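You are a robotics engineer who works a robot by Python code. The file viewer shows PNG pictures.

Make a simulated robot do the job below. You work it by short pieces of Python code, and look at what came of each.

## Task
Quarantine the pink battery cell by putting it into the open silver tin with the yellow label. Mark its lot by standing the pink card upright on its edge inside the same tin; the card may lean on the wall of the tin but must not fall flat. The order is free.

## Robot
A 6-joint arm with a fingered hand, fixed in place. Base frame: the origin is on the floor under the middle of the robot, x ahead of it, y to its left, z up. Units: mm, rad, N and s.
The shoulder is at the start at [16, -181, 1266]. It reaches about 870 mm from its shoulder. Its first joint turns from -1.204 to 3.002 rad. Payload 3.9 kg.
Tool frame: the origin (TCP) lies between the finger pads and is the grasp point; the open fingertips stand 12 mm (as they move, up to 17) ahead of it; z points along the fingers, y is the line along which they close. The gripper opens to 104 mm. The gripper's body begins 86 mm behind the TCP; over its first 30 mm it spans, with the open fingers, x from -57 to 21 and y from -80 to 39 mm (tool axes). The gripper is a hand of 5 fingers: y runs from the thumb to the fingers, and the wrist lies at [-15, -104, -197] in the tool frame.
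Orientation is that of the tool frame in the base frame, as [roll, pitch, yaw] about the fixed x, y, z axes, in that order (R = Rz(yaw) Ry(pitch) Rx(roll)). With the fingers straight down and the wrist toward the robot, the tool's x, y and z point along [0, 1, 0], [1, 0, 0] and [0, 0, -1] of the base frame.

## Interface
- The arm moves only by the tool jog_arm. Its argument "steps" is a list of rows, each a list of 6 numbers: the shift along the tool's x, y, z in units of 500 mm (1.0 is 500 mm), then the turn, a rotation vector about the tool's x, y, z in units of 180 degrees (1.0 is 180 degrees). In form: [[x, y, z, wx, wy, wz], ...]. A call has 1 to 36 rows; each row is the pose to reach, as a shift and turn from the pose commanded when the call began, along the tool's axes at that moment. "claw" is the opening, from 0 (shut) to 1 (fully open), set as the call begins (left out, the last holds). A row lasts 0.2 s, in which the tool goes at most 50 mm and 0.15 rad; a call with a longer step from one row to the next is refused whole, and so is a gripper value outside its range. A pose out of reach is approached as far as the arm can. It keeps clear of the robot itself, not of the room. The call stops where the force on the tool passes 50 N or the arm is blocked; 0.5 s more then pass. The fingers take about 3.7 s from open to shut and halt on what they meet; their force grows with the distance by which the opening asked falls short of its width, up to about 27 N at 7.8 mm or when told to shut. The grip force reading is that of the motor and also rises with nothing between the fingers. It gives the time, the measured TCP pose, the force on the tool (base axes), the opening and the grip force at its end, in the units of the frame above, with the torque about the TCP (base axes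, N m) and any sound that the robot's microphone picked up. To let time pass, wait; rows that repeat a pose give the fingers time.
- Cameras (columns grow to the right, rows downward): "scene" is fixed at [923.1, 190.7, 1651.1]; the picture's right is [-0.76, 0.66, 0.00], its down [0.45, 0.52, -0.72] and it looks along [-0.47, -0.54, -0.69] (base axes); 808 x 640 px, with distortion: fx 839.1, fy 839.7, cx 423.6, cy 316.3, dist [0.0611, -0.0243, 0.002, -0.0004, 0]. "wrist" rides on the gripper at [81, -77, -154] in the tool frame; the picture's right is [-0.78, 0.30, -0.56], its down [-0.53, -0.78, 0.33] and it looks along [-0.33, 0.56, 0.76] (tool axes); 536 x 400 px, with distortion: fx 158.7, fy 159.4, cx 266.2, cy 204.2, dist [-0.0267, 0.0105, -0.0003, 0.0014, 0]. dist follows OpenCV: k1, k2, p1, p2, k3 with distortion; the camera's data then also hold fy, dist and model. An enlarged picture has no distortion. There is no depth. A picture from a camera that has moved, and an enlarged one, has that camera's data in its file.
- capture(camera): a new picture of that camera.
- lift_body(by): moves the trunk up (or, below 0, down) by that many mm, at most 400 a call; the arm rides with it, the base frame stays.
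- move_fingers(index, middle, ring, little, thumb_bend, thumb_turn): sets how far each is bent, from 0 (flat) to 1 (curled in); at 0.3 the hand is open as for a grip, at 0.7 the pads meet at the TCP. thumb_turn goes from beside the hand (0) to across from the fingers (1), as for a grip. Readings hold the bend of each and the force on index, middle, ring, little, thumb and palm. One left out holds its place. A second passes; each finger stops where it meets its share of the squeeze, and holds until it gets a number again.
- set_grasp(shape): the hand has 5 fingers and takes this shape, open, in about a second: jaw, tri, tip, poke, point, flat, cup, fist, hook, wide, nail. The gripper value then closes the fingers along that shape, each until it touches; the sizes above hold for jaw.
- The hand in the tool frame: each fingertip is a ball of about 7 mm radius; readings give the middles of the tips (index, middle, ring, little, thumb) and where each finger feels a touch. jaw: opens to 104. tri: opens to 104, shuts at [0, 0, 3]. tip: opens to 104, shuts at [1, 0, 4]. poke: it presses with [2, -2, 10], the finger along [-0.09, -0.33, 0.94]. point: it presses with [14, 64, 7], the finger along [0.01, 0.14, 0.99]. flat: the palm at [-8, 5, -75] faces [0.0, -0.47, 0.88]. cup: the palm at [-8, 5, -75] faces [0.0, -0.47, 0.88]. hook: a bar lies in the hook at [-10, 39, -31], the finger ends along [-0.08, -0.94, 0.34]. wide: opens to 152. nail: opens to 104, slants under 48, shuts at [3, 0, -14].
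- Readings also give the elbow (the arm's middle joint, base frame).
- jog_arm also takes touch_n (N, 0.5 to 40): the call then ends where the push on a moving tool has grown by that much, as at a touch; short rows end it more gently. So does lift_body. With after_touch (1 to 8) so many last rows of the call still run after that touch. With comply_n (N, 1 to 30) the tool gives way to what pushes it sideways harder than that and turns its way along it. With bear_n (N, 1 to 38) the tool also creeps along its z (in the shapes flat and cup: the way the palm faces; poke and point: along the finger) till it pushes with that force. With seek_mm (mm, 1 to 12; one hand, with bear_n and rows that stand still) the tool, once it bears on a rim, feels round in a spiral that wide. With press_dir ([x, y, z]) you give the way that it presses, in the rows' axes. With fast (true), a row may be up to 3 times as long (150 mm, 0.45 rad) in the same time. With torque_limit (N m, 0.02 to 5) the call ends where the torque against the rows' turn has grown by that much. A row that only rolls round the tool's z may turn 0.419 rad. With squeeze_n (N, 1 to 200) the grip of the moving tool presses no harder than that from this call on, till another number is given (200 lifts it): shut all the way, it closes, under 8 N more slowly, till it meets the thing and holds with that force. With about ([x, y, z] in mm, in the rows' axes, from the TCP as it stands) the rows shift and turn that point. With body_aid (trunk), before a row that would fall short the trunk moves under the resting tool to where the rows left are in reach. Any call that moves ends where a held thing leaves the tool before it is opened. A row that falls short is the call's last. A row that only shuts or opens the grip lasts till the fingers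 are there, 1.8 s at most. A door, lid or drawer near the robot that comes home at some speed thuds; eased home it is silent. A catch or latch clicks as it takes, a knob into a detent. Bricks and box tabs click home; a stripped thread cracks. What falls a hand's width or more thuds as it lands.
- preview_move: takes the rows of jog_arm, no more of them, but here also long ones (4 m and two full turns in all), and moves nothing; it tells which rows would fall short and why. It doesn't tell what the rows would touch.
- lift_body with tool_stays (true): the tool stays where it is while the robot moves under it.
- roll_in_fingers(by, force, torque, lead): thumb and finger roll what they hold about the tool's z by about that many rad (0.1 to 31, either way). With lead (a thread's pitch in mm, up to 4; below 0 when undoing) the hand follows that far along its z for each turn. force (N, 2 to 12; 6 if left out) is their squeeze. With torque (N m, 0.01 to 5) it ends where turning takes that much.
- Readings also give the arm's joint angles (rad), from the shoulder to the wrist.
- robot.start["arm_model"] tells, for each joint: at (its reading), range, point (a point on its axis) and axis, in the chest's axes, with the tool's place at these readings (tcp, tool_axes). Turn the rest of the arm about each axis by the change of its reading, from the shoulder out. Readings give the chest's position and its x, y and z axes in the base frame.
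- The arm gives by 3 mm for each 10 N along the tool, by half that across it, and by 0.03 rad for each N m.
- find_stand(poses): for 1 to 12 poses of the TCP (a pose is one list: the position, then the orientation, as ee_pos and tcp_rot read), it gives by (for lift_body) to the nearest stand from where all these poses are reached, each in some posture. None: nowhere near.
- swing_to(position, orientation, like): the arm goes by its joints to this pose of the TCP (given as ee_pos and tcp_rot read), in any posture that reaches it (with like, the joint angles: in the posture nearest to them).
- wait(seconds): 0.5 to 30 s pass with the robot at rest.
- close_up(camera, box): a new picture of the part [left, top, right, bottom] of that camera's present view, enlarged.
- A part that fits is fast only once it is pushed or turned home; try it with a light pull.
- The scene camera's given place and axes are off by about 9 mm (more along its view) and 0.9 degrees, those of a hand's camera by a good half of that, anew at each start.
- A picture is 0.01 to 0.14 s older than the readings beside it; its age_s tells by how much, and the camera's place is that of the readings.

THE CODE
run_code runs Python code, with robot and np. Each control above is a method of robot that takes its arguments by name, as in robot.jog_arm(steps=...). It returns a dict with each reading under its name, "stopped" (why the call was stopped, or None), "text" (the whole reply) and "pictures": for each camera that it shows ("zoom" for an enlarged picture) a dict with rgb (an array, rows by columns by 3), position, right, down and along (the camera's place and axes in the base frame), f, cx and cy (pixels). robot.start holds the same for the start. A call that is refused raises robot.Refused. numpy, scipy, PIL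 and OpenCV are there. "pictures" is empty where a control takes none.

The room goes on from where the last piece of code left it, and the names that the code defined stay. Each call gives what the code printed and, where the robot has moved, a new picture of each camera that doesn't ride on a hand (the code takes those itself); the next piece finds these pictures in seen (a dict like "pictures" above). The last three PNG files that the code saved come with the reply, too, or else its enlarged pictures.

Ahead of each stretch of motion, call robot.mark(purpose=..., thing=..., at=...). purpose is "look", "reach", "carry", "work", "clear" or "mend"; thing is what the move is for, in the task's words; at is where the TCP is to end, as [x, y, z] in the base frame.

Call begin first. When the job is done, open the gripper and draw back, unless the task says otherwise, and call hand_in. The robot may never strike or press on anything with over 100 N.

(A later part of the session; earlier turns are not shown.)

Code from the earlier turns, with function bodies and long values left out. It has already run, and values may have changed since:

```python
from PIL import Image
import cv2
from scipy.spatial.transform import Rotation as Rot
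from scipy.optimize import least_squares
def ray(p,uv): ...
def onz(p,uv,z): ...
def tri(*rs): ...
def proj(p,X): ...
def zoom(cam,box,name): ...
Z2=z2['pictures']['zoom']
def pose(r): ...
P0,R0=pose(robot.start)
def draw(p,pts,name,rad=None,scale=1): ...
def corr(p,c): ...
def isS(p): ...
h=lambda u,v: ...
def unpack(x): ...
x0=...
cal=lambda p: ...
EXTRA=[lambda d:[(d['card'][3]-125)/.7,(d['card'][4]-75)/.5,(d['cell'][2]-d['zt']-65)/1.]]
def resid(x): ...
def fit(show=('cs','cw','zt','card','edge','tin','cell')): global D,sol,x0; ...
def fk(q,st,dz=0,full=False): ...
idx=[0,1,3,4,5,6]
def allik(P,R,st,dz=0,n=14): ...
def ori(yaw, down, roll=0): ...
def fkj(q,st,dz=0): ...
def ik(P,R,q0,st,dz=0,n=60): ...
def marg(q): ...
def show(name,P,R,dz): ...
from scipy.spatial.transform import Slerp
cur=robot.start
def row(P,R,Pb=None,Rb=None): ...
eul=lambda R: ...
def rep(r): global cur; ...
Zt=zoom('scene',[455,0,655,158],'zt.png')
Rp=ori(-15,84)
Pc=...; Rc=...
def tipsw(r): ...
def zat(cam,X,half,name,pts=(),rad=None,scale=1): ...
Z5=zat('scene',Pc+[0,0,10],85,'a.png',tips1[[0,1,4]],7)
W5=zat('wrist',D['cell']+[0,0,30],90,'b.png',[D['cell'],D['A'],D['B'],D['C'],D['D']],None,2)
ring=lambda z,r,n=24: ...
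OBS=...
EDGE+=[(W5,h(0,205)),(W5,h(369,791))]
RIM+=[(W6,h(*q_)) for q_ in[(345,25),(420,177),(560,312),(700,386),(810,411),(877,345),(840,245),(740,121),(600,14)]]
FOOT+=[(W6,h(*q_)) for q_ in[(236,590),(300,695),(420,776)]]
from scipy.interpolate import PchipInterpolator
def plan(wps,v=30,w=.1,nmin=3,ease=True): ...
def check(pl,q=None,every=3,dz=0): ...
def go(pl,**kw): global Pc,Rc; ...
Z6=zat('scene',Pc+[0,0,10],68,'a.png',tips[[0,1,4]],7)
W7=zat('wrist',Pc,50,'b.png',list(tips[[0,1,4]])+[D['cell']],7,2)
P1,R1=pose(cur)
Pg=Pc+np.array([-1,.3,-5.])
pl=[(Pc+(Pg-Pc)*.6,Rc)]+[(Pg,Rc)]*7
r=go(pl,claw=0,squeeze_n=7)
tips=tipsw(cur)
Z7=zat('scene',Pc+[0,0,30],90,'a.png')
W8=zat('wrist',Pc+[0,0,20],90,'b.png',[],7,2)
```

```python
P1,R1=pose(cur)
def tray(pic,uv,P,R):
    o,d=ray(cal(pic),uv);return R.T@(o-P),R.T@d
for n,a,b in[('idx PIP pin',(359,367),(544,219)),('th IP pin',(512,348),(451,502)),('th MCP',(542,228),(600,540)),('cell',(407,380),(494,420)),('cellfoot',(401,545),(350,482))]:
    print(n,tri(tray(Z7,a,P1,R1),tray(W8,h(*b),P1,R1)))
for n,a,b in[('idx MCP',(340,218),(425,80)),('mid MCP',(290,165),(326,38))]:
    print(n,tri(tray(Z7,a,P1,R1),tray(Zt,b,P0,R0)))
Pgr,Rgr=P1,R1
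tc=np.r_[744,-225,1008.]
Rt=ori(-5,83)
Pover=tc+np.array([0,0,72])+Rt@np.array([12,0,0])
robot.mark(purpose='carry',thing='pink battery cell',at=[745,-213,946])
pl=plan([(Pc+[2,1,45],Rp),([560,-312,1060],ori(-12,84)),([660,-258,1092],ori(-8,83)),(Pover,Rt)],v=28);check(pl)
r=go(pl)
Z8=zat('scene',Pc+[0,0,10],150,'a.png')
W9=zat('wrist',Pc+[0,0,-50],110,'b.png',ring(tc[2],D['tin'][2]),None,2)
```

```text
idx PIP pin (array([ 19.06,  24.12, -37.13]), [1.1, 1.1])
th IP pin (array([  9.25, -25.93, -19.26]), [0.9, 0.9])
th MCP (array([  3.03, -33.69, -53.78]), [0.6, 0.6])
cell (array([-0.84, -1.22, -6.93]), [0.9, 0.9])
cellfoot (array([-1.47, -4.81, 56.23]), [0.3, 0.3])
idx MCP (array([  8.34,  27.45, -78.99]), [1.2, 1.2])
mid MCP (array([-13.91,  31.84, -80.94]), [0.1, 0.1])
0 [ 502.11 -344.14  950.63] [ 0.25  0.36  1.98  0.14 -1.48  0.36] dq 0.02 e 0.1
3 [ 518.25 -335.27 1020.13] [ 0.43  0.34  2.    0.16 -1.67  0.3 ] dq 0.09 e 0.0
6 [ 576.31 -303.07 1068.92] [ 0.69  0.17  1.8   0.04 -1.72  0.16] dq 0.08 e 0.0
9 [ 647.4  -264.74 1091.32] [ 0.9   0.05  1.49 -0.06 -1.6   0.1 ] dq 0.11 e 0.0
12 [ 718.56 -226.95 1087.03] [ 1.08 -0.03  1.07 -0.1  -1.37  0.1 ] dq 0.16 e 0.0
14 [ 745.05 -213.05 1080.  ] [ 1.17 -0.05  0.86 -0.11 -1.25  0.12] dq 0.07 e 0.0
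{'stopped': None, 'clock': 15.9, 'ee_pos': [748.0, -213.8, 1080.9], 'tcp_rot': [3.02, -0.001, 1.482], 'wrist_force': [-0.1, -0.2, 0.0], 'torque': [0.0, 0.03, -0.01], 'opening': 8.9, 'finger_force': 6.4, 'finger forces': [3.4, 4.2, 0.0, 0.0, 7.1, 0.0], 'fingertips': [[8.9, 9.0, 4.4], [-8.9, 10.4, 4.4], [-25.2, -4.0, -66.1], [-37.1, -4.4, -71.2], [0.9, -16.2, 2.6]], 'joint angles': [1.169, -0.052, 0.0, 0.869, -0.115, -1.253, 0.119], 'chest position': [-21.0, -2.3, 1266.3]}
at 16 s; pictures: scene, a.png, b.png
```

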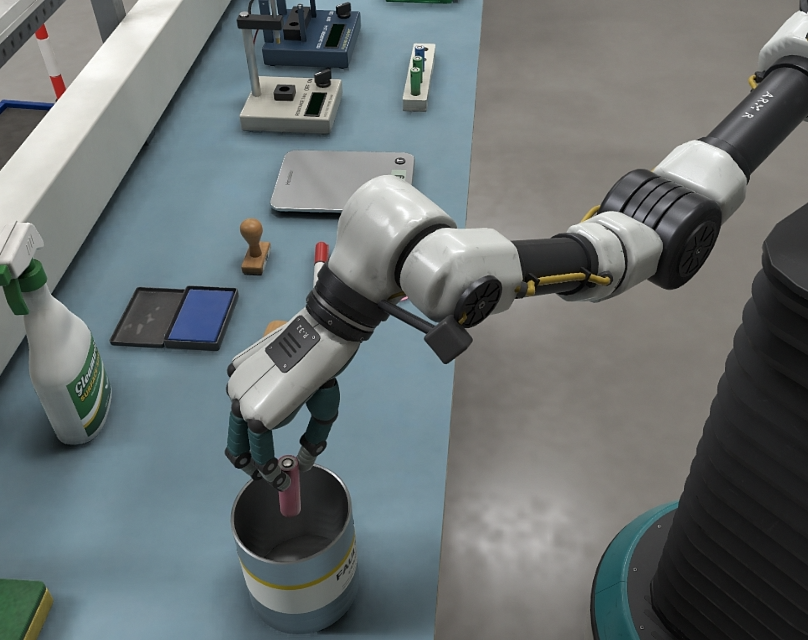

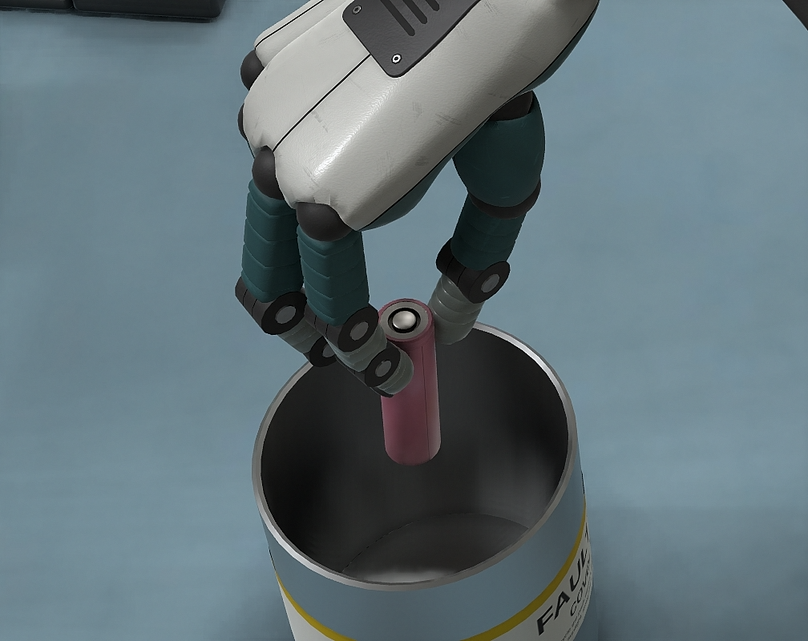

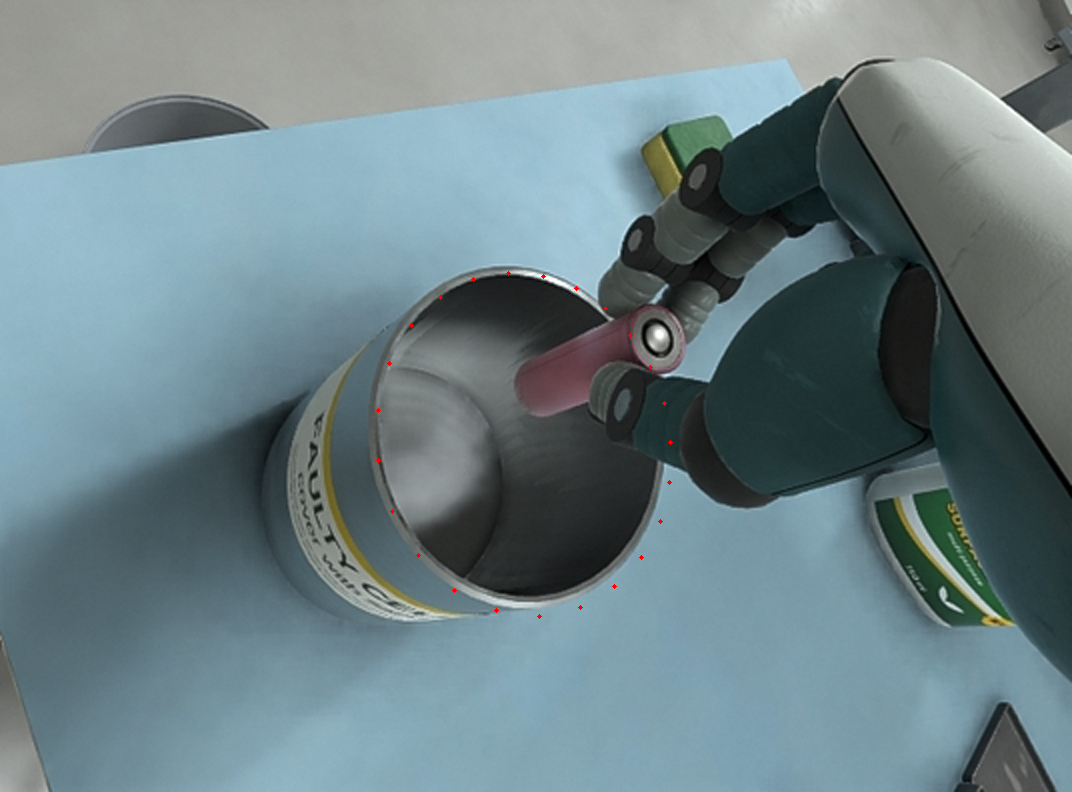

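```python
P2,R2=pose(cur)
RIM+=[(W9,h(*q_)) for q_ in[(510,266),(420,304),(369,425),(400,542),(525,608),(620,572),(662,470),(585,288)]]
FOOT+=[(W9,h(*q_)) for q_ in[(262,495),(285,575),(285,425)]]
OBS+=[(W7,h(552,396),'cell',.5),(W8,h(768,743),'D',.5)]
EDGE+=[(W8,h(0,318)),(W8,h(300,791)),(W9,h(51,791))]
poses={0:(P0,R0),1:(np.array([500.3,-342.2,1010.1]),Rgr),2:(np.array([504.3,-345.4,946.2]),Rgr),3:(Pgr,Rgr),4:(P2,R2)}
def pid(p): return min(poses,key=lambda k:np.linalg.norm(poses[k][0]+poses[k][1]@[81,-77,-154]-p['position']))
TOOL=[[(Z7,(359,367),3),(W8,h(544,219),3),(Z8,(359,329),4),(W9,h(699,176),4)],
[(Z7,(512,348),3),(W8,h(451,502),3),(Z8,(490,284),4),(W9,h(623,403),4)],
[(Z7,(407,380),3),(W8,h(494,420),3),(Z8,(404,320),4),(W9,h(657,338),4)],
[(Z5,(640,262),1),(W5,h(538,602),1),(Zt,(651,231),0)],
[(Z5,(281,315),1),(W5,h(722,89),1),(Zt,(378,306),0)],
[(Z5,(238,399),1),(W5,h(663,111),1),(Zt,(337,424),0)]]
def resid2(x):
    d=unpack(x);e=x[42:72].reshape(5,6);tp=x[72:].reshape(-1,3)
    r=[d['cs'][:3]/[6,6,10],d['cs'][3:]/.012,d['cw'][:3]/[3,3,5],d['cw'][3:]/.007,(e/[1,1,1,.003,.003,.003]).ravel()]
    Re=[Rot.from_rotvec(a[3:]).as_matrix() for a in e];cache={}
    def cc(p):
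        if id(p) not in cache:
            if isS(p): q=corr(p,d['cs'])
            else:
                q=corr(p,d['cw']);k=pid(p)
                q['position']=poses[k][0]+e[k,:3]+Re[k]@(q['position']-poses[k][0])
                for a in('right','down','along'): q[a]=Re[k]@q[a]
            cache[id(p)]=q
        return cache[id(p)]
    for p,uv,n,s in OBS:
        o,dd=ray(cc(p),uv);r.append(np.cross((d[n] if isinstance(n,str) else n)-o,dd)/s)
    for t_,obs in zip(tp,TOOL):
        for p,uv,k in obs:
            o,dd=ray(cc(p),uv);r.append(np.cross(poses[k][0]+e[k,:3]+Re[k]@poses[k][1]@t_-o,dd)/.4)
    for p,uv in EDGE:
        X=onz(cc(p),uv,d['zt']);r.append([(X[0]*np.cos(d['edge'][0])+X[1]*np.sin(d['edge'][0])-d['edge'][1])/1.])
    for p,uv in RIM:
        X=onz(cc(p),uv,d['tin'][3]);r.append([(np.linalg.norm(X[:2]-d['tin'][:2])-d['tin'][2])/1.])
    for p,uv in FOOT:
        X=onz(cc(p),uv,d['zt']);r.append([(np.linalg.norm(X[:2]-d['tin'][:2])-d['tin'][2])/1.5])
    return np.concatenate(r+[f(d) for f in EXTRA])
xx=np.r_[x0,np.zeros(30),19,24,-37,9,-26,-19,0,0,-7,11,-52,-23,18,45,-40,17,53,-16]
s2=least_squares(resid2,xx,x_scale='jac',loss='soft_l1',max_nfev=25);D=unpack(s2.x)
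np.set_printoptions(precision=3)
for k in('cs','cw','zt','card','edge','tin','cell'): print(k,D[k])
print(s2.cost,s2.x[42:72].reshape(5,6),s2.x[72:].reshape(-1,3))
np.set_printoptions(precision=2)
print('inner',[np.linalg.norm(onz(cal(Z2),q,D['tin'][3])[:2]-D['tin'][:2]) for q in[(191,258),(559,220),(400,79),(350,389)]])
print('floor',[[np.linalg.norm(onz(cal(W9),h(*q),D['zt']+dz)[:2]-D['tin'][:2]) for q in[(502,480),(470,398),(485,555)]] for dz in (0,3,6)])
print('little MCP',tri(tray(Z7,(281,60),Pgr,Rgr),tray(Z8,(262,72),P2,R2)))
for nm,pic,uv,P_,R_,x_ in[('lit MCP',Z8,(262,72),P2,R2,-48),('ring MCP',Z8,(261,122),P2,R2,-32),('lit PIP',Zt,(238,135),P0,R0,-46),('ring PIP pin',Zt,(297,226),P0,R0,-22),('mid PIP pin',Z8,(284,315),P2,R2,-2)]:
    o,d=tray(pic,uv,P_,R_);print(nm,o+d*(x_-o[0])/d[0])
print('cellfoot',tri(tray(Z8,(412,444),P2,R2),tray(W9,h(542,387),P2,R2)))
```

```text
cs [ -7.868  -0.887 -16.55    0.013  -0.011  -0.003]
cw [-0.709 -0.613 -8.214 -0.003 -0.003 -0.005]
zt 883.6299130353505
card [ 386.701 -522.652   -0.195  126.063   75.414]
edge [ -0.787 549.49 ]
tin [ 744.941 -223.089   54.684 1008.126]
cell [ 503.281 -344.015  948.241]
26.21918049891363 [[ 0.121  0.062 -0.442 -0.001 -0.001  0.   ]
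 [ 0.052  1.275 -0.189  0.001  0.001  0.   ]
 [ 0.416  0.199  0.048 -0.     0.    -0.   ]
 [ 0.103 -0.607  0.205  0.     0.001 -0.   ]
 [-0.973 -0.473  0.481  0.    -0.    -0.   ]] [[ 20.114  23.604 -36.852]
 [ 10.431 -26.355 -18.988]
 [  0.342  -1.674  -6.513]
 [ 10.67  -52.487 -22.677]
 [ 17.851  45.285 -40.038]
 [ 16.9    53.584 -16.054]]
inner [np.float64(51.52659588928863), np.float64(51.791170438719696), np.float64(51.60673859334072), np.float64(51.191796465387675)]
floor [[np.float64(51.792730843344145), np.float64(54.10630757152222), np.float64(52.01882961928261)], [np.float64(50.21717952795132), np.float64(52.572399715886476), np.float64(50.94046753124862)], [np.float64(48.64511182632039), np.float64(51.04448346840252), np.float64(49.883190875546035)]]
little MCP (array([-50.35,  17.87, -81.82]), [0.2, 0.2])
lit MCP [-48.    18.72 -84.01]
ring MCP [-32.    26.89 -80.67]
lit PIP [-46.    22.74 -47.3 ]
ring PIP pin [-22.    27.9  -36.81]
mid PIP pin [ -2.    36.43 -30.65]
cellfoot (array([-0.18, -4.94, 55.9 ]), [0.1, 0.1])
at 16 s; pictures: none, as the robot has not moved
```

```python
from scipy.optimize import minimize
caps=[((9,27,-79),11,(10,23.6,-37),10.5),((-13,32,-80),11,(-11,36,-31),10.5),((-32,27,-81),10.5,(-29,25,-36),10),((-49,18,-83),10,(-45,20,-47),9.5),((-45,20,-47),9.5,(-41,0,-52),8),
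((0,-26,-19),11,(3,-34,-53),12),((3,-34,-53),12,(3,-36,-78),17),((3,-36,-78),17,(3,-40,-105),17)]
SP=np.array([np.r_[np.array(a)*(1-t)+np.array(b)*t,ra*(1-t)+rb*t] for a,ra,b,rb in caps for t in np.linspace(0,1,8)])
def clear(off,R,depth,SP=SP):
    X=SP[:,:3]@R.T+np.r_[off,-depth];g=51.5-np.linalg.norm(X[:,:2],axis=1)
    return (np.where(X[:,2]>0,np.hypot(np.maximum(g,0),X[:,2]),g)-SP[:,3])
for dn in(87,85,83):
  for depth in(55,65):
    R=ori(-5,dn);s=minimize(lambda o:-clear(o,R,depth).min(),[0,12],method='Nelder-Mead');print(dn,depth,s.x,-s.fun,clear(s.x,R,depth).reshape(-1,8).min(1))
im=np.ascontiguousarray(Z8['rgb'].copy());c8=cal(Z8)
for s_ in SP[::7]:
    X=P2+R2@s_[:3];u=proj(c8,X);cv2.circle(im,(int(u[0]),int(u[1])),int(s_[3]*c8['f']/((X-c8['position'])@c8['along'])),(255,255,0),1)
Image.fromarray(im).save('a.png')
for dn in (85,83):
    pl=plan([([745,-209,942],ori(-5,dn))]);check(pl);print(robot.preview_move(steps=[row(*a) for a in pl])['text'])
```

```text
87 55 [0.   6.16] -0.7876023000952674 [14.1   6.86  8.42 -0.79 -0.41  1.13 -0.79  6.23]
87 65 [0.   4.16] -3.512023025060129 [14.9   6.35  6.39 -3.51 -2.31  1.73 -3.51 -1.8 ]
85 55 [0.   3.73] -2.4548924166180885 [16.78  7.36  7.81 -2.45 -2.1   0.11 -2.45  4.14]
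85 65 [8.99 9.98] -0.2507815537444955 [ 5.86 -0.25  6.19 -0.25  0.2   6.15 -0.25  0.21]
83 55 [8.94 9.82] 0.9686231287072058 [7.09 0.99 7.58 0.97 1.04 4.6  0.97 4.61]
83 65 [ 0.   -1.59] -7.867089704685892 [20.17  6.53  3.96 -7.87 -6.72 -0.59 -7.87 -6.74]
0 [ 745.04 -212.77 1070.71] [ 1.14 -0.05  0.88 -0.11 -1.24  0.11] dq 0.02 e 0.1
3 [ 745.02 -210.63  997.73] [ 1.07 -0.05  0.79 -0.12 -1.1   0.13] dq 0.06 e 0.0
6 [ 745. -209.  942.] [ 1.05 -0.05  0.65 -0.13 -0.95  0.15] dq 0.03 e 0.1
every row is in reach
fingertips at the last pose, as now bent (base frame): [[755.0, -201.0, 939.0], [754.0, -219.0, 939.0], [733.0, -233.0, 1007.0], [731.0, -245.0, 1012.0], [729.0, -207.0, 938.0]]
0 [ 745.04 -212.77 1070.71] [ 1.14 -0.05  0.89 -0.11 -1.24  0.11] dq 0.03 e 0.1
3 [ 745.02 -210.63  997.73] [ 1.05 -0.05  0.83 -0.12 -1.09  0.13] dq 0.06 e 0.0
6 [ 745. -209.  942.] [ 1.01 -0.05  0.72 -0.13 -0.94  0.15] dq 0.03 e 0.1
every row is in reach
fingertips at the last pose, as now bent (base frame): [[755.0, -201.0, 939.0], [755.0, -219.0, 939.0], [731.0, -233.0, 1007.0], [728.0, -245.0, 1012.0], [730.0, -207.0, 937.0]]
at 16 s; pictures: scene, a.png
```

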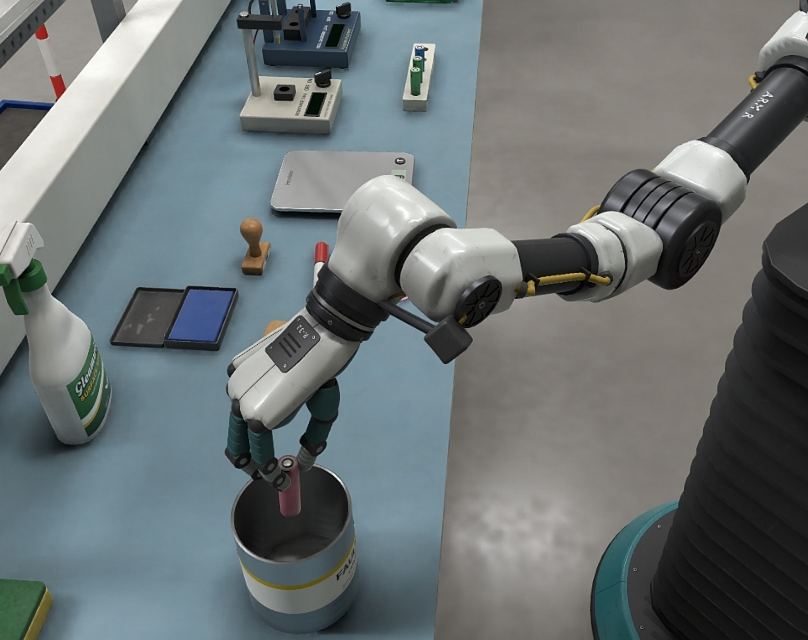

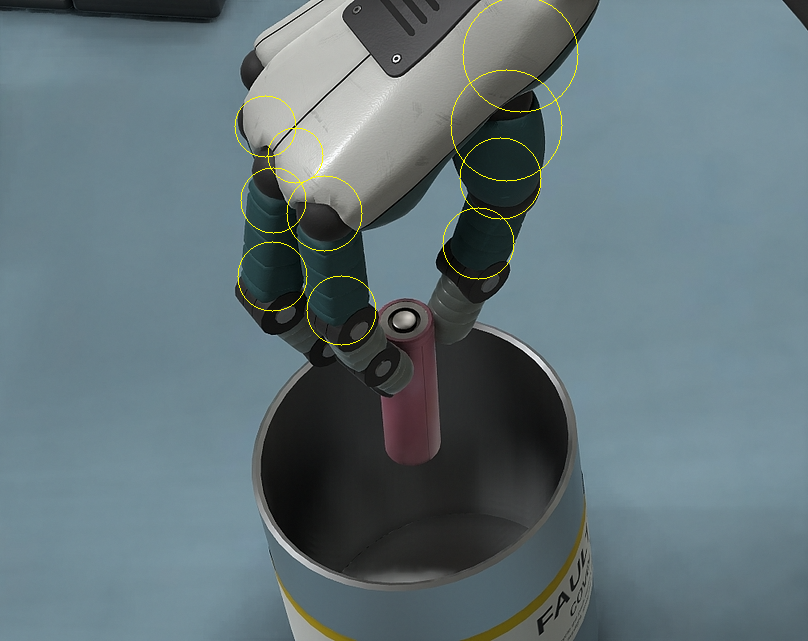

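```python
Rt=ori(-5,86)
for depth in(35,45,55,65):
    s=minimize(lambda o:-clear(o,Rt,depth).min(),[8,10],method='Nelder-Mead');print(depth,s.x,-s.fun)
Pc=pose(cur)[0]
r=go(plan([([752,-212.8,985],Rt)],v=18))
r=go(plan([([752,-212.8,960],Rt)],v=5,ease=False),touch_n=2)
Z9=zat('scene',Pc+[0,0,55],90,'a.png')
W10=zat('wrist',Pc+[0,-10,35],110,'b.png',ring(D['tin'][3],D['tin'][2]),None,2)
```

```text
35 [1.16 5.18] 6.069078231285886
45 [ 4.75 11.5 ] 3.5077770424547907
55 [ 6.46 11.14] 1.7820719187208436
65 [ 8.1  10.58] 0.10672536761740758
{'stopped': None, 'clock': 18.2, 'ee_pos': [750.1, -212.1, 983.5], 'tcp_rot': [3.07, -0.004, 1.481], 'wrist_force': [0.1, 0.8, -0.6], 'torque': [0.03, 0.0, 0.0], 'opening': 8.9, 'finger_force': 6.9, 'finger forces': [3.5, 4.3, 0.0, 0.1, 7.1, 0.0], 'fingertips': [[8.9, 9.0, 4.4], [-8.9, 10.4, 4.4], [-25.2, -4.0, -66.1], [-37.1, -4.4, -71.2], [0.9, -16.2, 2.6]], 'joint angles': [1.117, -0.047, 0.0, 0.67, -0.115, -1.051, 0.143], 'chest position': [-21.1, -2.2, 1266.3]}
{'stopped': None, 'clock': 19.8, 'ee_pos': [747.9, -213.1, 958.3], 'tcp_rot': [3.074, -0.001, 1.484], 'wrist_force': [-0.3, -0.9, -0.8], 'torque': [0.04, 0.03, -0.02], 'opening': 9.0, 'finger_force': 7.1, 'finger forces': [3.5, 4.3, 0.0, 0.1, 6.9, 0.1], 'fingertips': [[8.9, 9.0, 4.4], [-7.4, 10.1, 3.9], [-25.2, -4.0, -66.1], [-37.1, -4.4, -71.2], [0.9, -16.2, 2.6]], 'joint angles': [1.108, -0.047, 0.0, 0.604, -0.126, -0.983, 0.152], 'chest position': [-21.0, -2.2, 1266.3]}
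at 20 s; pictures: scene, a.png, b.png
```

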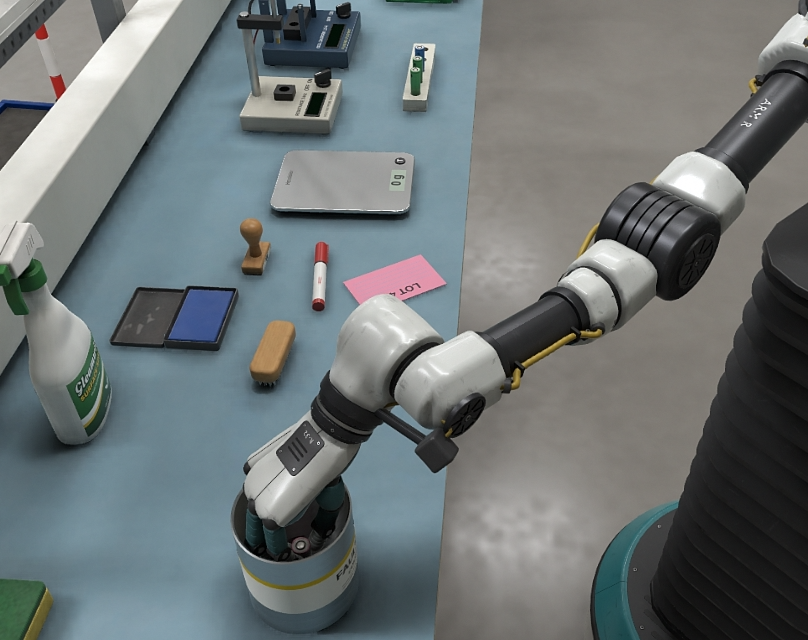

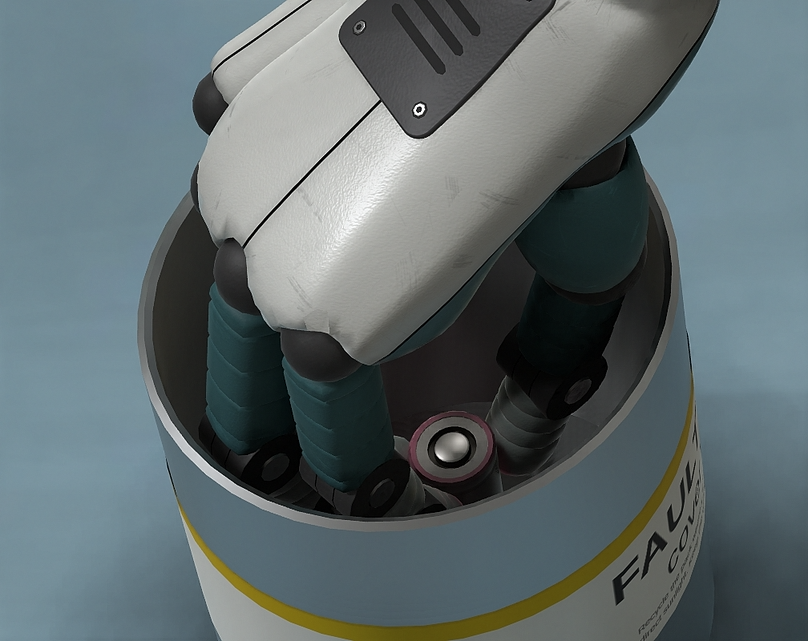

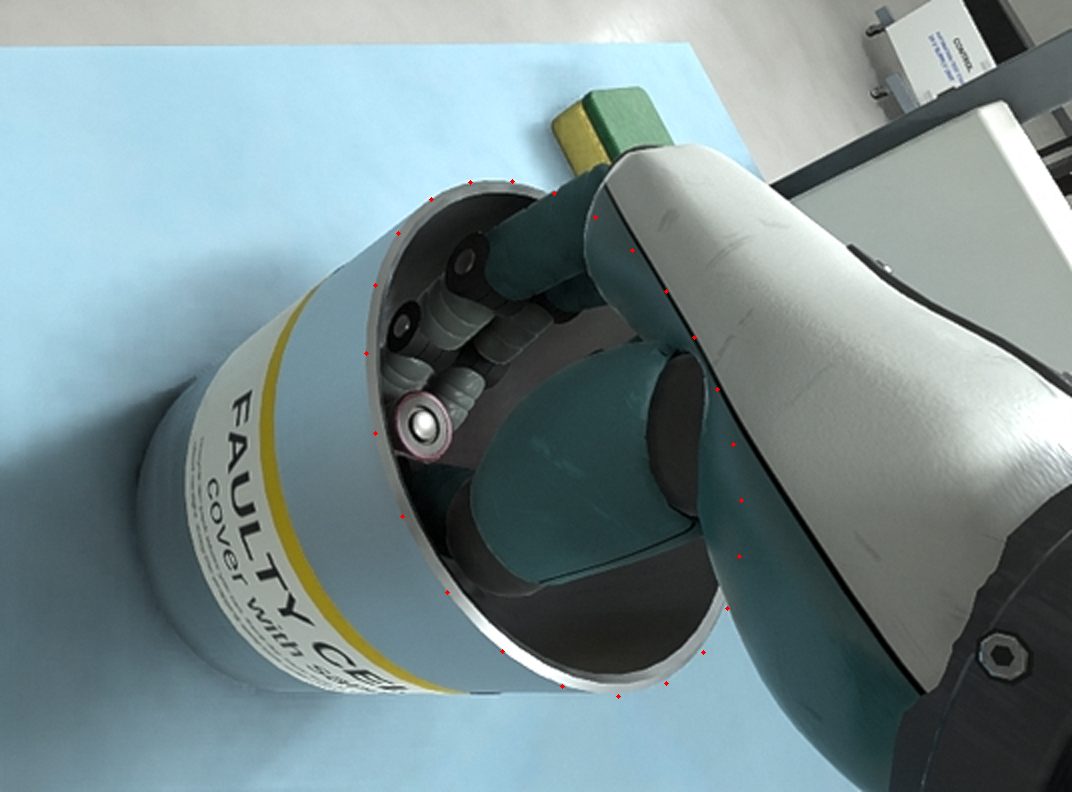

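```python
Pc=pose(cur)[0]
r=go(plan([([751.5,-212.7,953],Rt),([752.5,-212.6,940],Rt)],v=2,ease=False),touch_n=1.5)
Z9=zat('scene',Pc+[0,0,55],90,'a.png')
W10=zat('wrist',Pc+[0,-10,35],110,'b.png',ring(D['tin'][3],D['tin'][2]),None,2)
```

```text
{'stopped': "stopped in row 10: the force on the tool changed by as much as was asked; the commanded pose now lies on the row's line, as far along as the tool got", 'clock': 22.3, 'ee_pos': [754.2, -211.8, 944.8], 'tcp_rot': [3.074, -0.001, 1.484], 'wrist_force': [-0.1, -0.3, 0.8], 'torque': [-0.02, 0.02, 0.03], 'opening': 8.8, 'finger_force': 4.8, 'finger forces': [2.6, 2.9, 0.0, 0.1, 5.1, 0.0], 'fingertips': [[8.9, 9.0, 4.4], [-8.9, 9.7, 4.8], [-24.9, -4.6, -63.7], [-36.9, -6.2, -68.2], [0.9, -16.2, 2.6]], 'joint angles': [1.147, -0.047, 0.0, 0.478, -0.131, -0.897, 0.166], 'chest position': [-21.2, -2.2, 1266.3]}
clock: 22.3
ee_pos: [754.2, -211.8, 944.8]
tcp_rot: [3.074, -0.001, 1.484]
wrist_force: [-0.1, -0.3, 0.8]
torque: [-0.02, 0.02, 0.03]
opening: 8.8
finger_force: 4.8
shape: tri
bend: [0.67, 0.67, 1.0, 1.0, 0.64, 1.0]
finger forces: [2.6, 2.9, 0.0, 0.1, 5.1, 0.0]
fingertips: [[8.9, 9.0, 4.4], [-8.9, 9.7, 4.8], [-24.9, -4.6, -63.7], [-36.9, -6.2, -68.2], [0.9, -16.2, 2.6]]
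touch: [[5.7, 5.1, 4.0], [-
at 22 s; pictures: scene, a.png, b.png
```

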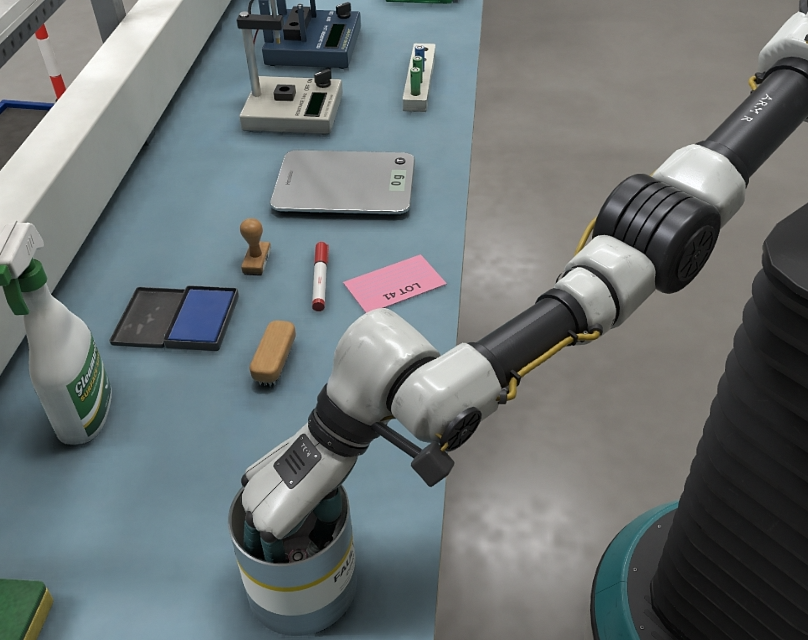

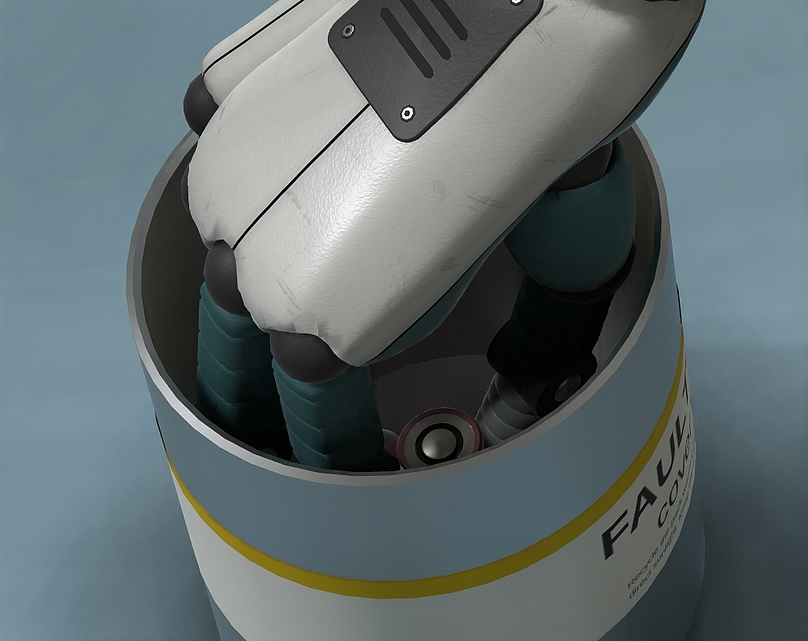

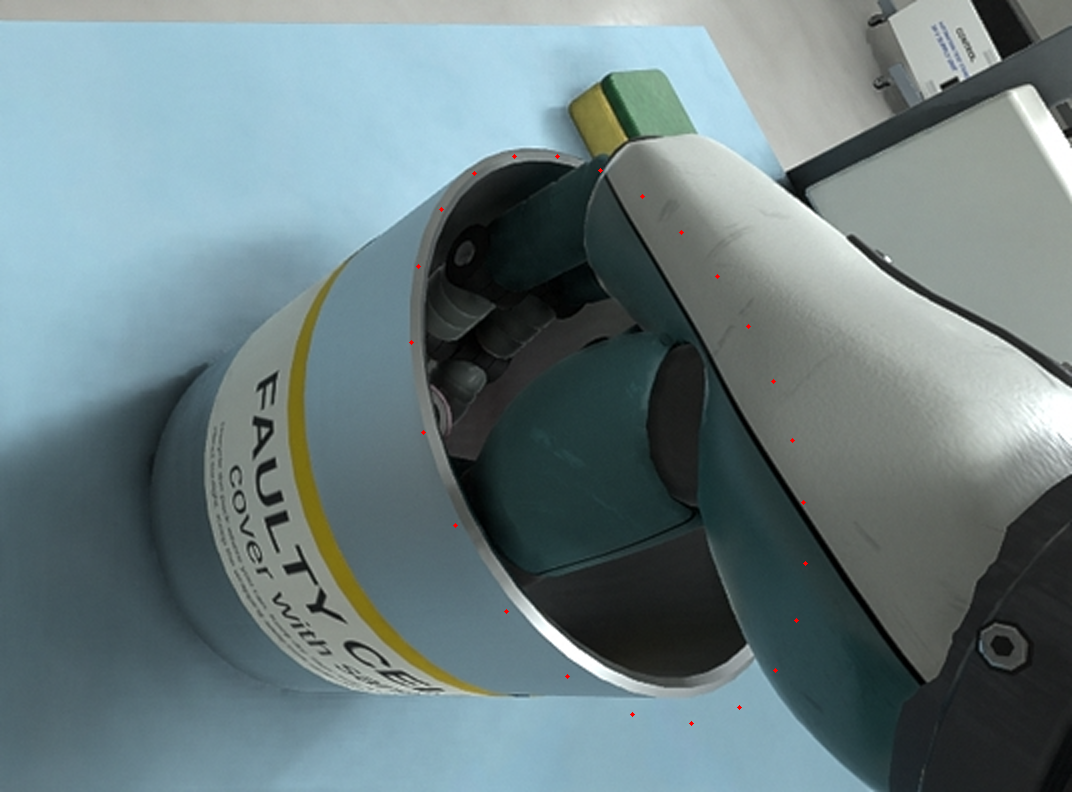

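```python
print(cur['text'])
Z2b=zoom('scene',[200,440,400,640],'a.png')
a=Z2['rgb'].astype(float).mean(2);b=Z2b['rgb'].astype(float).mean(2)
Image.fromarray(np.clip(np.dstack([a,b,b])*1.7,0,255).astype('uint8')).save('b.png')
```

```text
clock: 22.3
ee_pos: [754.2, -211.8, 944.8]
tcp_rot: [3.074, -0.001, 1.484]
wrist_force: [-0.1, -0.3, 0.8]
torque: [-0.02, 0.02, 0.03]
opening: 8.8
finger_force: 4.8
shape: tri
bend: [0.67, 0.67, 1.0, 1.0, 0.64, 1.0]
finger forces: [2.6, 2.9, 0.0, 0.1, 5.1, 0.0]
fingertips: [[8.9, 9.0, 4.4], [-8.9, 9.7, 4.8], [-24.9, -4.6, -63.7], [-36.9, -6.2, -68.2], [0.9, -16.2, 2.6]]
touch: [[5.7, 5.1, 4.0], [-6.3, 5.6, 4.4], -, -, [0.2, -10.6, 2.8]]
joint angles: [1.147, -0.047, 0.0, 0.478, -0.131, -0.897, 0.166]
elbow: [327.8, -166.6, 1152.1]
joints allow a turn about the tool's z of: [0.349, -0.175]
trunk travel left (down, up): [-369.0, 88.0]
chest position: [-21.2, -2.2, 1266.3]
chest axes: [[0.9997, 0.0001, -0.0241], [0.0, 1.0, 0.0019], [0.0241, -0.0019, 0.9997]]
stopped in row 10: the force on the tool changed by as much as was asked; the commanded pose now lies on the row's line, as far along as the tool got
at 22 s; pictures: a.png, b.png
```

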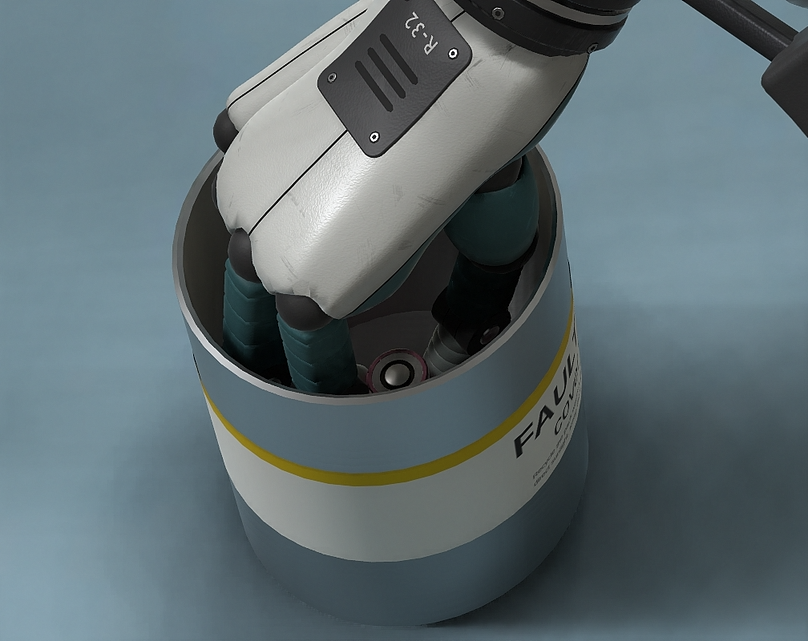

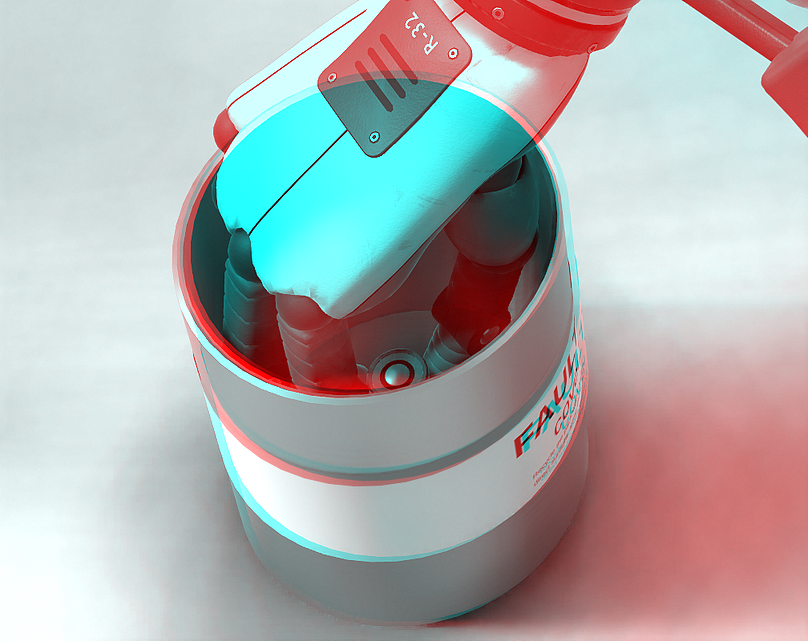

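```python
robot.mark(purpose='clear',thing='pink battery cell',at=[752,-212,1040])
Rc=Rt
r=go([(Pc,Rc)]*3+[(Pc+[-.5,0,dz],Rc) for dz in(2,6,11,17,23)],claw=.155)
Z2c=zoom('scene',[200,440,400,640],'a.png')
a=Z2b['rgb'].astype(float).mean(2);b=Z2c['rgb'].astype(float).mean(2)
Image.fromarray(np.clip(np.dstack([a,b,b])*1.7,0,255).astype('uint8')).save('b.png')
```

```text
{'stopped': None, 'clock': 24.9, 'ee_pos': [754.5, -211.3, 967.3], 'tcp_rot': [3.074, -0.001, 1.484], 'wrist_force': [-0.5, 0.5, 0.7], 'torque': [0.0, -0.02, 0.01], 'opening': 15.2, 'finger_force': 0.0, 'finger forces': [0.0, 0.6, 0.0, 0.0, 0.0, 0.1], 'fingertips': [[9.0, 15.7, 3.9], [-8.8, 15.7, 5.6], [-25.3, -7.0, -60.6], [-36.3, -7.0, -65.6], [0.2, -16.2, 2.6]], 'joint angles': [1.148, -0.047, 0.0, 0.553, -0.126, -0.972, 0.155], 'chest position': [-21.3, -2.2, 1266.3]}
at 25 s; pictures: scene, a.png, b.png
```

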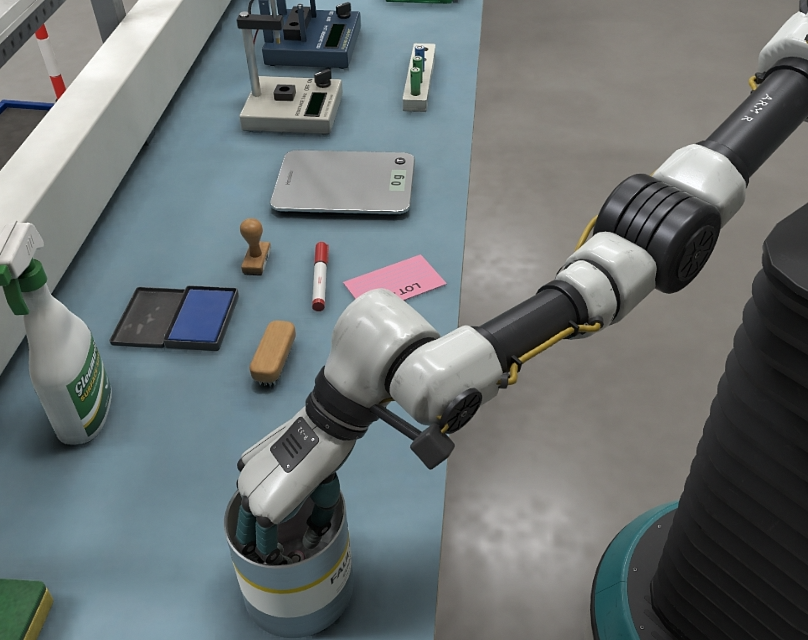

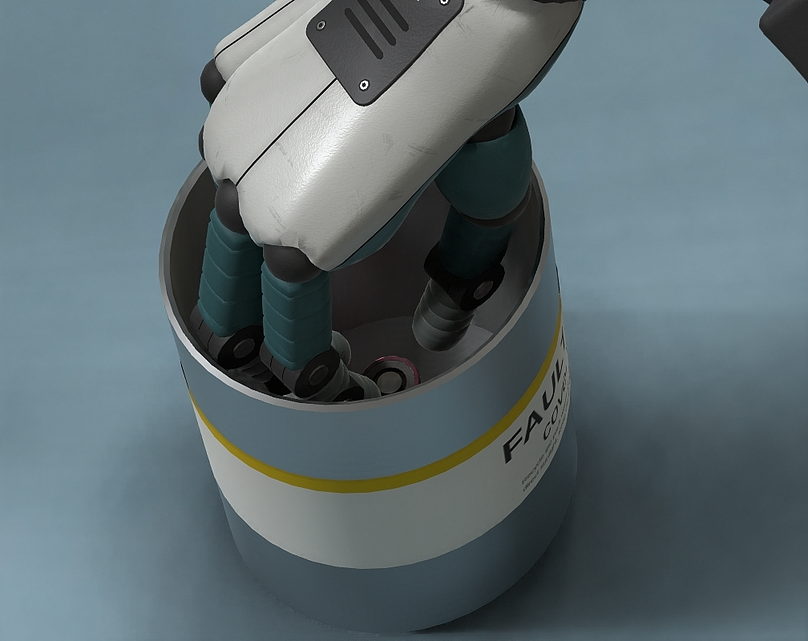

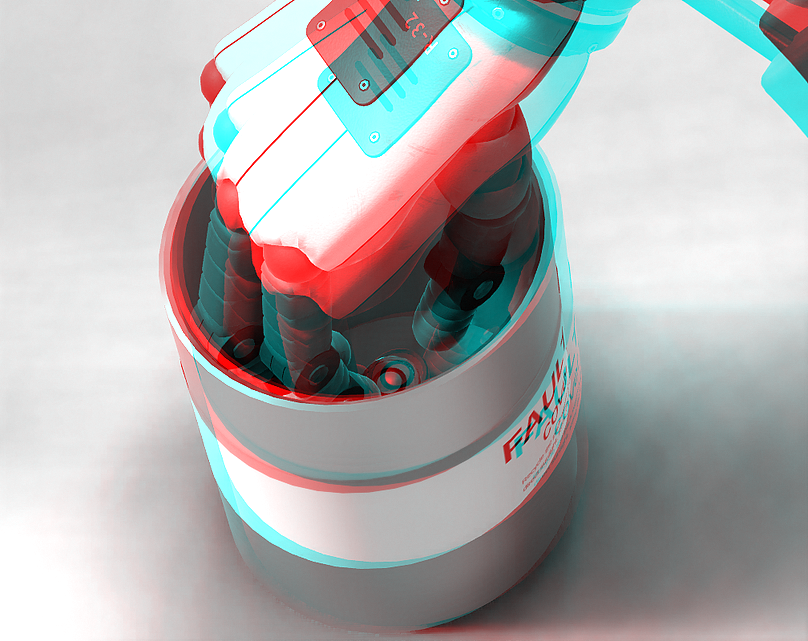

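```python
zt=D['zt'];nin=np.array([np.cos(D['edge'][0]),np.sin(D['edge'][0]),0]);tal=np.array([-nin[1],nin[0],0]);ed=D['edge'][1]
inside=lambda X:np.array(X)@nin-ed
cc0=np.r_[D['card'][:2],zt];print(inside(cc0),[inside(D[k]) for k in 'ABCD'])
FT=np.array([-.45,58.65,3.5])
extra={'thumb':((0,-59.4,2.2),8),'thIP':((0,-52.5,-22.7),10),'ringPIP':((-29,24,-36),10),'ringDIP':((-27,-1,-43),9),'ringtip':((-25,-7,-61),7)}
for yaw in(-35,-45,-55,-65):
  for dn in(68,62,55,48):
    for s in(0,72):
        R=ori(yaw,dn);P=cc0+nin*(-8-s)+[0,0,8]-R@FT
        q,e=ik(P,R,[-.5,.6,0,1.9,-.6,-1,1.5],cur,0,200)
        print(yaw,dn,s,q[idx],round(e,1),{k:(round(inside(P+R@v[0])+v[1]),round((P+R@v[0])[2]-v[1]-zt)) for k,v in extra.items()})
```

```text
93.7138085819422 [np.float64(20.3704265996073), np.float64(62.502358261025506), np.float64(167.057190564277), np.float64(124.92525890285867)]
-35 68 0 [-0.99  1.38  1.99 -0.54 -0.95  2.26] 17.3 {'thumb': (-15, -43), 'thIP': (-15, -19), 'ringPIP': (55, 22), 'ringDIP': (28, 20), 'ringtip': (13, 36)}
-35 68 72 [-1.02  1.13  2.15 -0.66 -1.04  2.07] 6.0 {'thumb': (-87, -43), 'thIP': (-87, -19), 'ringPIP': (-17, 22), 'ringDIP': (-44, 20), 'ringtip': (-59, 36)}
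-35 62 0 [-0.82  1.06  1.92 -0.7  -0.87  2.04] 0.1 {'thumb': (-10, -54), 'thIP': (-13, -31), 'ringPIP': (52, 17), 'ringDIP': (26, 12), 'ringtip': (10, 27)}
-35 62 72 [-0.94  0.93  2.08 -0.84 -0.95  2.  ] 0.2 {'thumb': (-82, -54), 'thIP': (-85, -31), 'ringPIP': (-20, 17), 'ringDIP': (-46, 12), 'ringtip': (-62, 27)}
-35 55 0 [-0.73  0.9   1.83 -0.94 -0.8   2.08] 0.2 {'thumb': (-2, -67), 'thIP': (-9, -44), 'ringPIP': (50, 10), 'ringDIP': (25, 3), 'ringtip': (8, 16)}
-35 55 72 [-0.87  0.78  1.97 -1.07 -0.88  2.06] 0.3 {'thumb': (-74, -67), 'thIP': (-81, -44), 'ringPIP': (-22, 10), 'ringDIP': (-47, 3), 'ringtip': (-64, 16)}
-35 48 0 [-0.67  0.8   1.72 -1.2  -0.78  2.23] 0.0 {'thumb': (6, -78), 'thIP': (-3, -57), 'ringPIP': (49, 4), 'ringDIP': (25, -6), 'ringtip': (7, 5)}
-35 48 72 [-0.81  0.7   1.86 -1.31 -0.86  2.2 ] 0.0 {'thumb': (-66, -78), 'thIP': (-75, -57), 'ringPIP': (-23, 4), 'ringDIP': (-47, -6), 'ringtip': (-65, 5)}
-45 68 0 [-0.61  0.85  2.04 -0.42 -1.06  1.62] 0.0 {'thumb': (-16, -43), 'thIP': (-17, -19), 'ringPIP': (49, 22), 'ringDIP': (22, 20), 'ringtip': (8, 36)}
-45 68 72 [-0.73  0.69  2.19 -0.58 -1.11  1.58] 0.2 {'thumb': (-88, -43), 'thIP': (-89, -19), 'ringPIP': (-23, 22), 'ringDIP': (-50, 20), 'ringtip': (-64, 36)}
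-45 62 0 [-0.58  0.74  1.96 -0.62 -0.99  1.66] 0.2 {'thumb': (-11, -54), 'thIP': (-15, -31), 'ringPIP': (47, 17), 'ringDIP': (20, 12), 'ringtip': (5, 27)}
-45 62 72 [-0.72  0.59  2.11 -0.78 -1.02  1.63] 0.0 {'thumb': (-83, -54), 'thIP': (-87, -31), 'ringPIP': (-25, 17), 'ringDIP': (-52, 12), 'ringtip': (-67, 27)}
-45 55 0 [-0.56  0.66  1.86 -0.86 -0.92  1.78] 0.0 {'thumb': (-4, -67), 'thIP': (-10, -44), 'ringPIP': (45, 10), 'ringDIP': (19, 3), 'ringtip': (2, 16)}
-45 55 72 [-0.7   0.52  2.   -1.02 -0.95  1.77] 0.0 {'thumb': (-76, -67), 'thIP': (-82, -44), 'ringPIP': (-27, 10), 'ringDIP': (-53, 3), 'ringtip': (-70, 16)}
-45 48 0 [-0.54  0.61  1.75 -1.11 -0.88  1.95] 0.0 {'thumb': (5, -78), 'thIP': (-4, -57), 'ringPIP': (44, 4), 'ringDIP': (19, -6), 'ringtip': (1, 5)}
-45 48 72 [-0.68  0.49  1.88 -1.25 -0.92  1.96] 0.0 {'thumb': (-67, -78), 'thIP': (-76, -57), 'ringPIP': (-28, 4), 'ringDIP': (-53, -6), 'ringtip': (-71, 5)}
-55 68 0 [-0.4   0.6   2.01 -0.47 -1.23  1.42] 0.1 {'thumb': (-15, -43), 'thIP': (-15, -19), 'ringPIP': (45, 22), 'ringDIP': (19, 20), 'ringtip': (5, 36)}
-55 68 72 [-0.54  0.42  2.17 -0.64 -1.24  1.38] 0.0 {'thumb': (-87, -43), 'thIP': (-87, -19), 'ringPIP': (-27, 22), 'ringDIP': (-53, 20), 'ringtip': (-67, 36)}
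-55 62 0 [-0.41  0.53  1.94 -0.66 -1.14  1.49] 0.0 {'thumb': (-9, -54), 'thIP': (-13, -31), 'ringPIP': (42, 17), 'ringDIP': (17, 12), 'ringtip': (2, 27)}
-55 62 72 [-0.55  0.36  2.09 -0.82 -1.14  1.46] 0.0 {'thumb': (-81, -54), 'thIP': (-85, -31), 'ringPIP': (-30, 17), 'ringDIP': (-55, 12), 'ringtip': (-70, 27)}
-55 55 0 [-0.41  0.48  1.84 -0.88 -1.05  1.61] 0.1 {'thumb': (-2, -67), 'thIP': (-9, -44), 'ringPIP': (41, 10), 'ringDIP': (16, 3), 'ringtip': (-1, 16)}
-55 55 72 [-0.56  0.33  1.98 -1.04 -1.06  1.61] 0.0 {'thumb': (-74, -67), 'thIP': (-81, -44), 'ringPIP': (-31, 10), 'ringDIP': (-56, 3), 'ringtip': (-73, 16)}
-55 48 0 [-0.4   0.44  1.73 -1.1  -1.    1.78] 0.0 {'thumb': (7, -78), 'thIP': (-3, -57), 'ringPIP': (39, 4), 'ringDIP': (16, -6), 'ringtip': (-2, 5)}
-55 48 72 [-0.55  0.31  1.87 -1.24 -1.03  1.79] 0.0 {'thumb': (-65, -78), 'thIP': (-75, -57), 'ringPIP': (-33, 4), 'ringDIP': (-56, -6), 'ringtip': (-74, 5)}
-65 68 0 [-0.24  0.43  1.95 -0.58 -1.37  1.36] 0.0 {'thumb': (-10, -43), 'thIP': (-10, -19), 'ringPIP': (42, 22), 'ringDIP': (17, 20), 'ringtip': (4, 36)}
-65 68 72 [-0.38  0.26  2.1  -0.75 -1.37  1.32] 0.0 {'thumb': (-82, -43), 'thIP': (-82, -19), 'ringPIP': (-30, 22), 'ringDIP': (-55, 20), 'ringtip': (-68, 36)}
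-65 62 0 [-0.26  0.38  1.88 -0.75 -1.28  1.43] 0.0 {'thumb': (-5, -54), 'thIP': (-8, -31), 'ringPIP': (40, 17), 'ringDIP': (16, 12), 'ringtip': (1, 27)}
-65 62 72 [-0.4   0.22  2.03 -0.91 -1.27  1.4 ] 0.0 {'thumb': (-77, -54), 'thIP': (-80, -31), 'ringPIP': (-32, 17), 'ringDIP': (-56, 12), 'ringtip': (-71, 27)}
-65 55 0 [-0.27  0.34  1.78 -0.94 -1.2   1.55] 0.0 {'thumb': (2, -67), 'thIP': (-4, -44), 'ringPIP': (38, 10), 'ringDIP': (15, 3), 'ringtip': (-1, 16)}
-65 55 72 [-0.42  0.19  1.93 -1.09 -1.19  1.54] 0.0 {'thumb': (-70, -67), 'thIP': (-76, -44), 'ringPIP': (-34, 10), 'ringDIP': (-57, 3), 'ringtip': (-73, 16)}
-65 48 0 [-0.27  0.32  1.68 -1.13 -1.14  1.7 ] 0.0 {'thumb': (11, -78), 'thIP': (2, -57), 'ringPIP': (37, 4), 'ringDIP': (15, -6), 'ringtip': (-2, 5)}
-65 48 72 [-0.42  0.19  1.82 -1.27 -1.16  1.71] 0.0 {'thumb': (-61, -78), 'thIP': (-70, -57), 'ringPIP': (-35, 4), 'ringDIP': (-57, -6), 'ringtip': (-74, 5)}
at 25 s; pictures: none, as the robot has not moved
```

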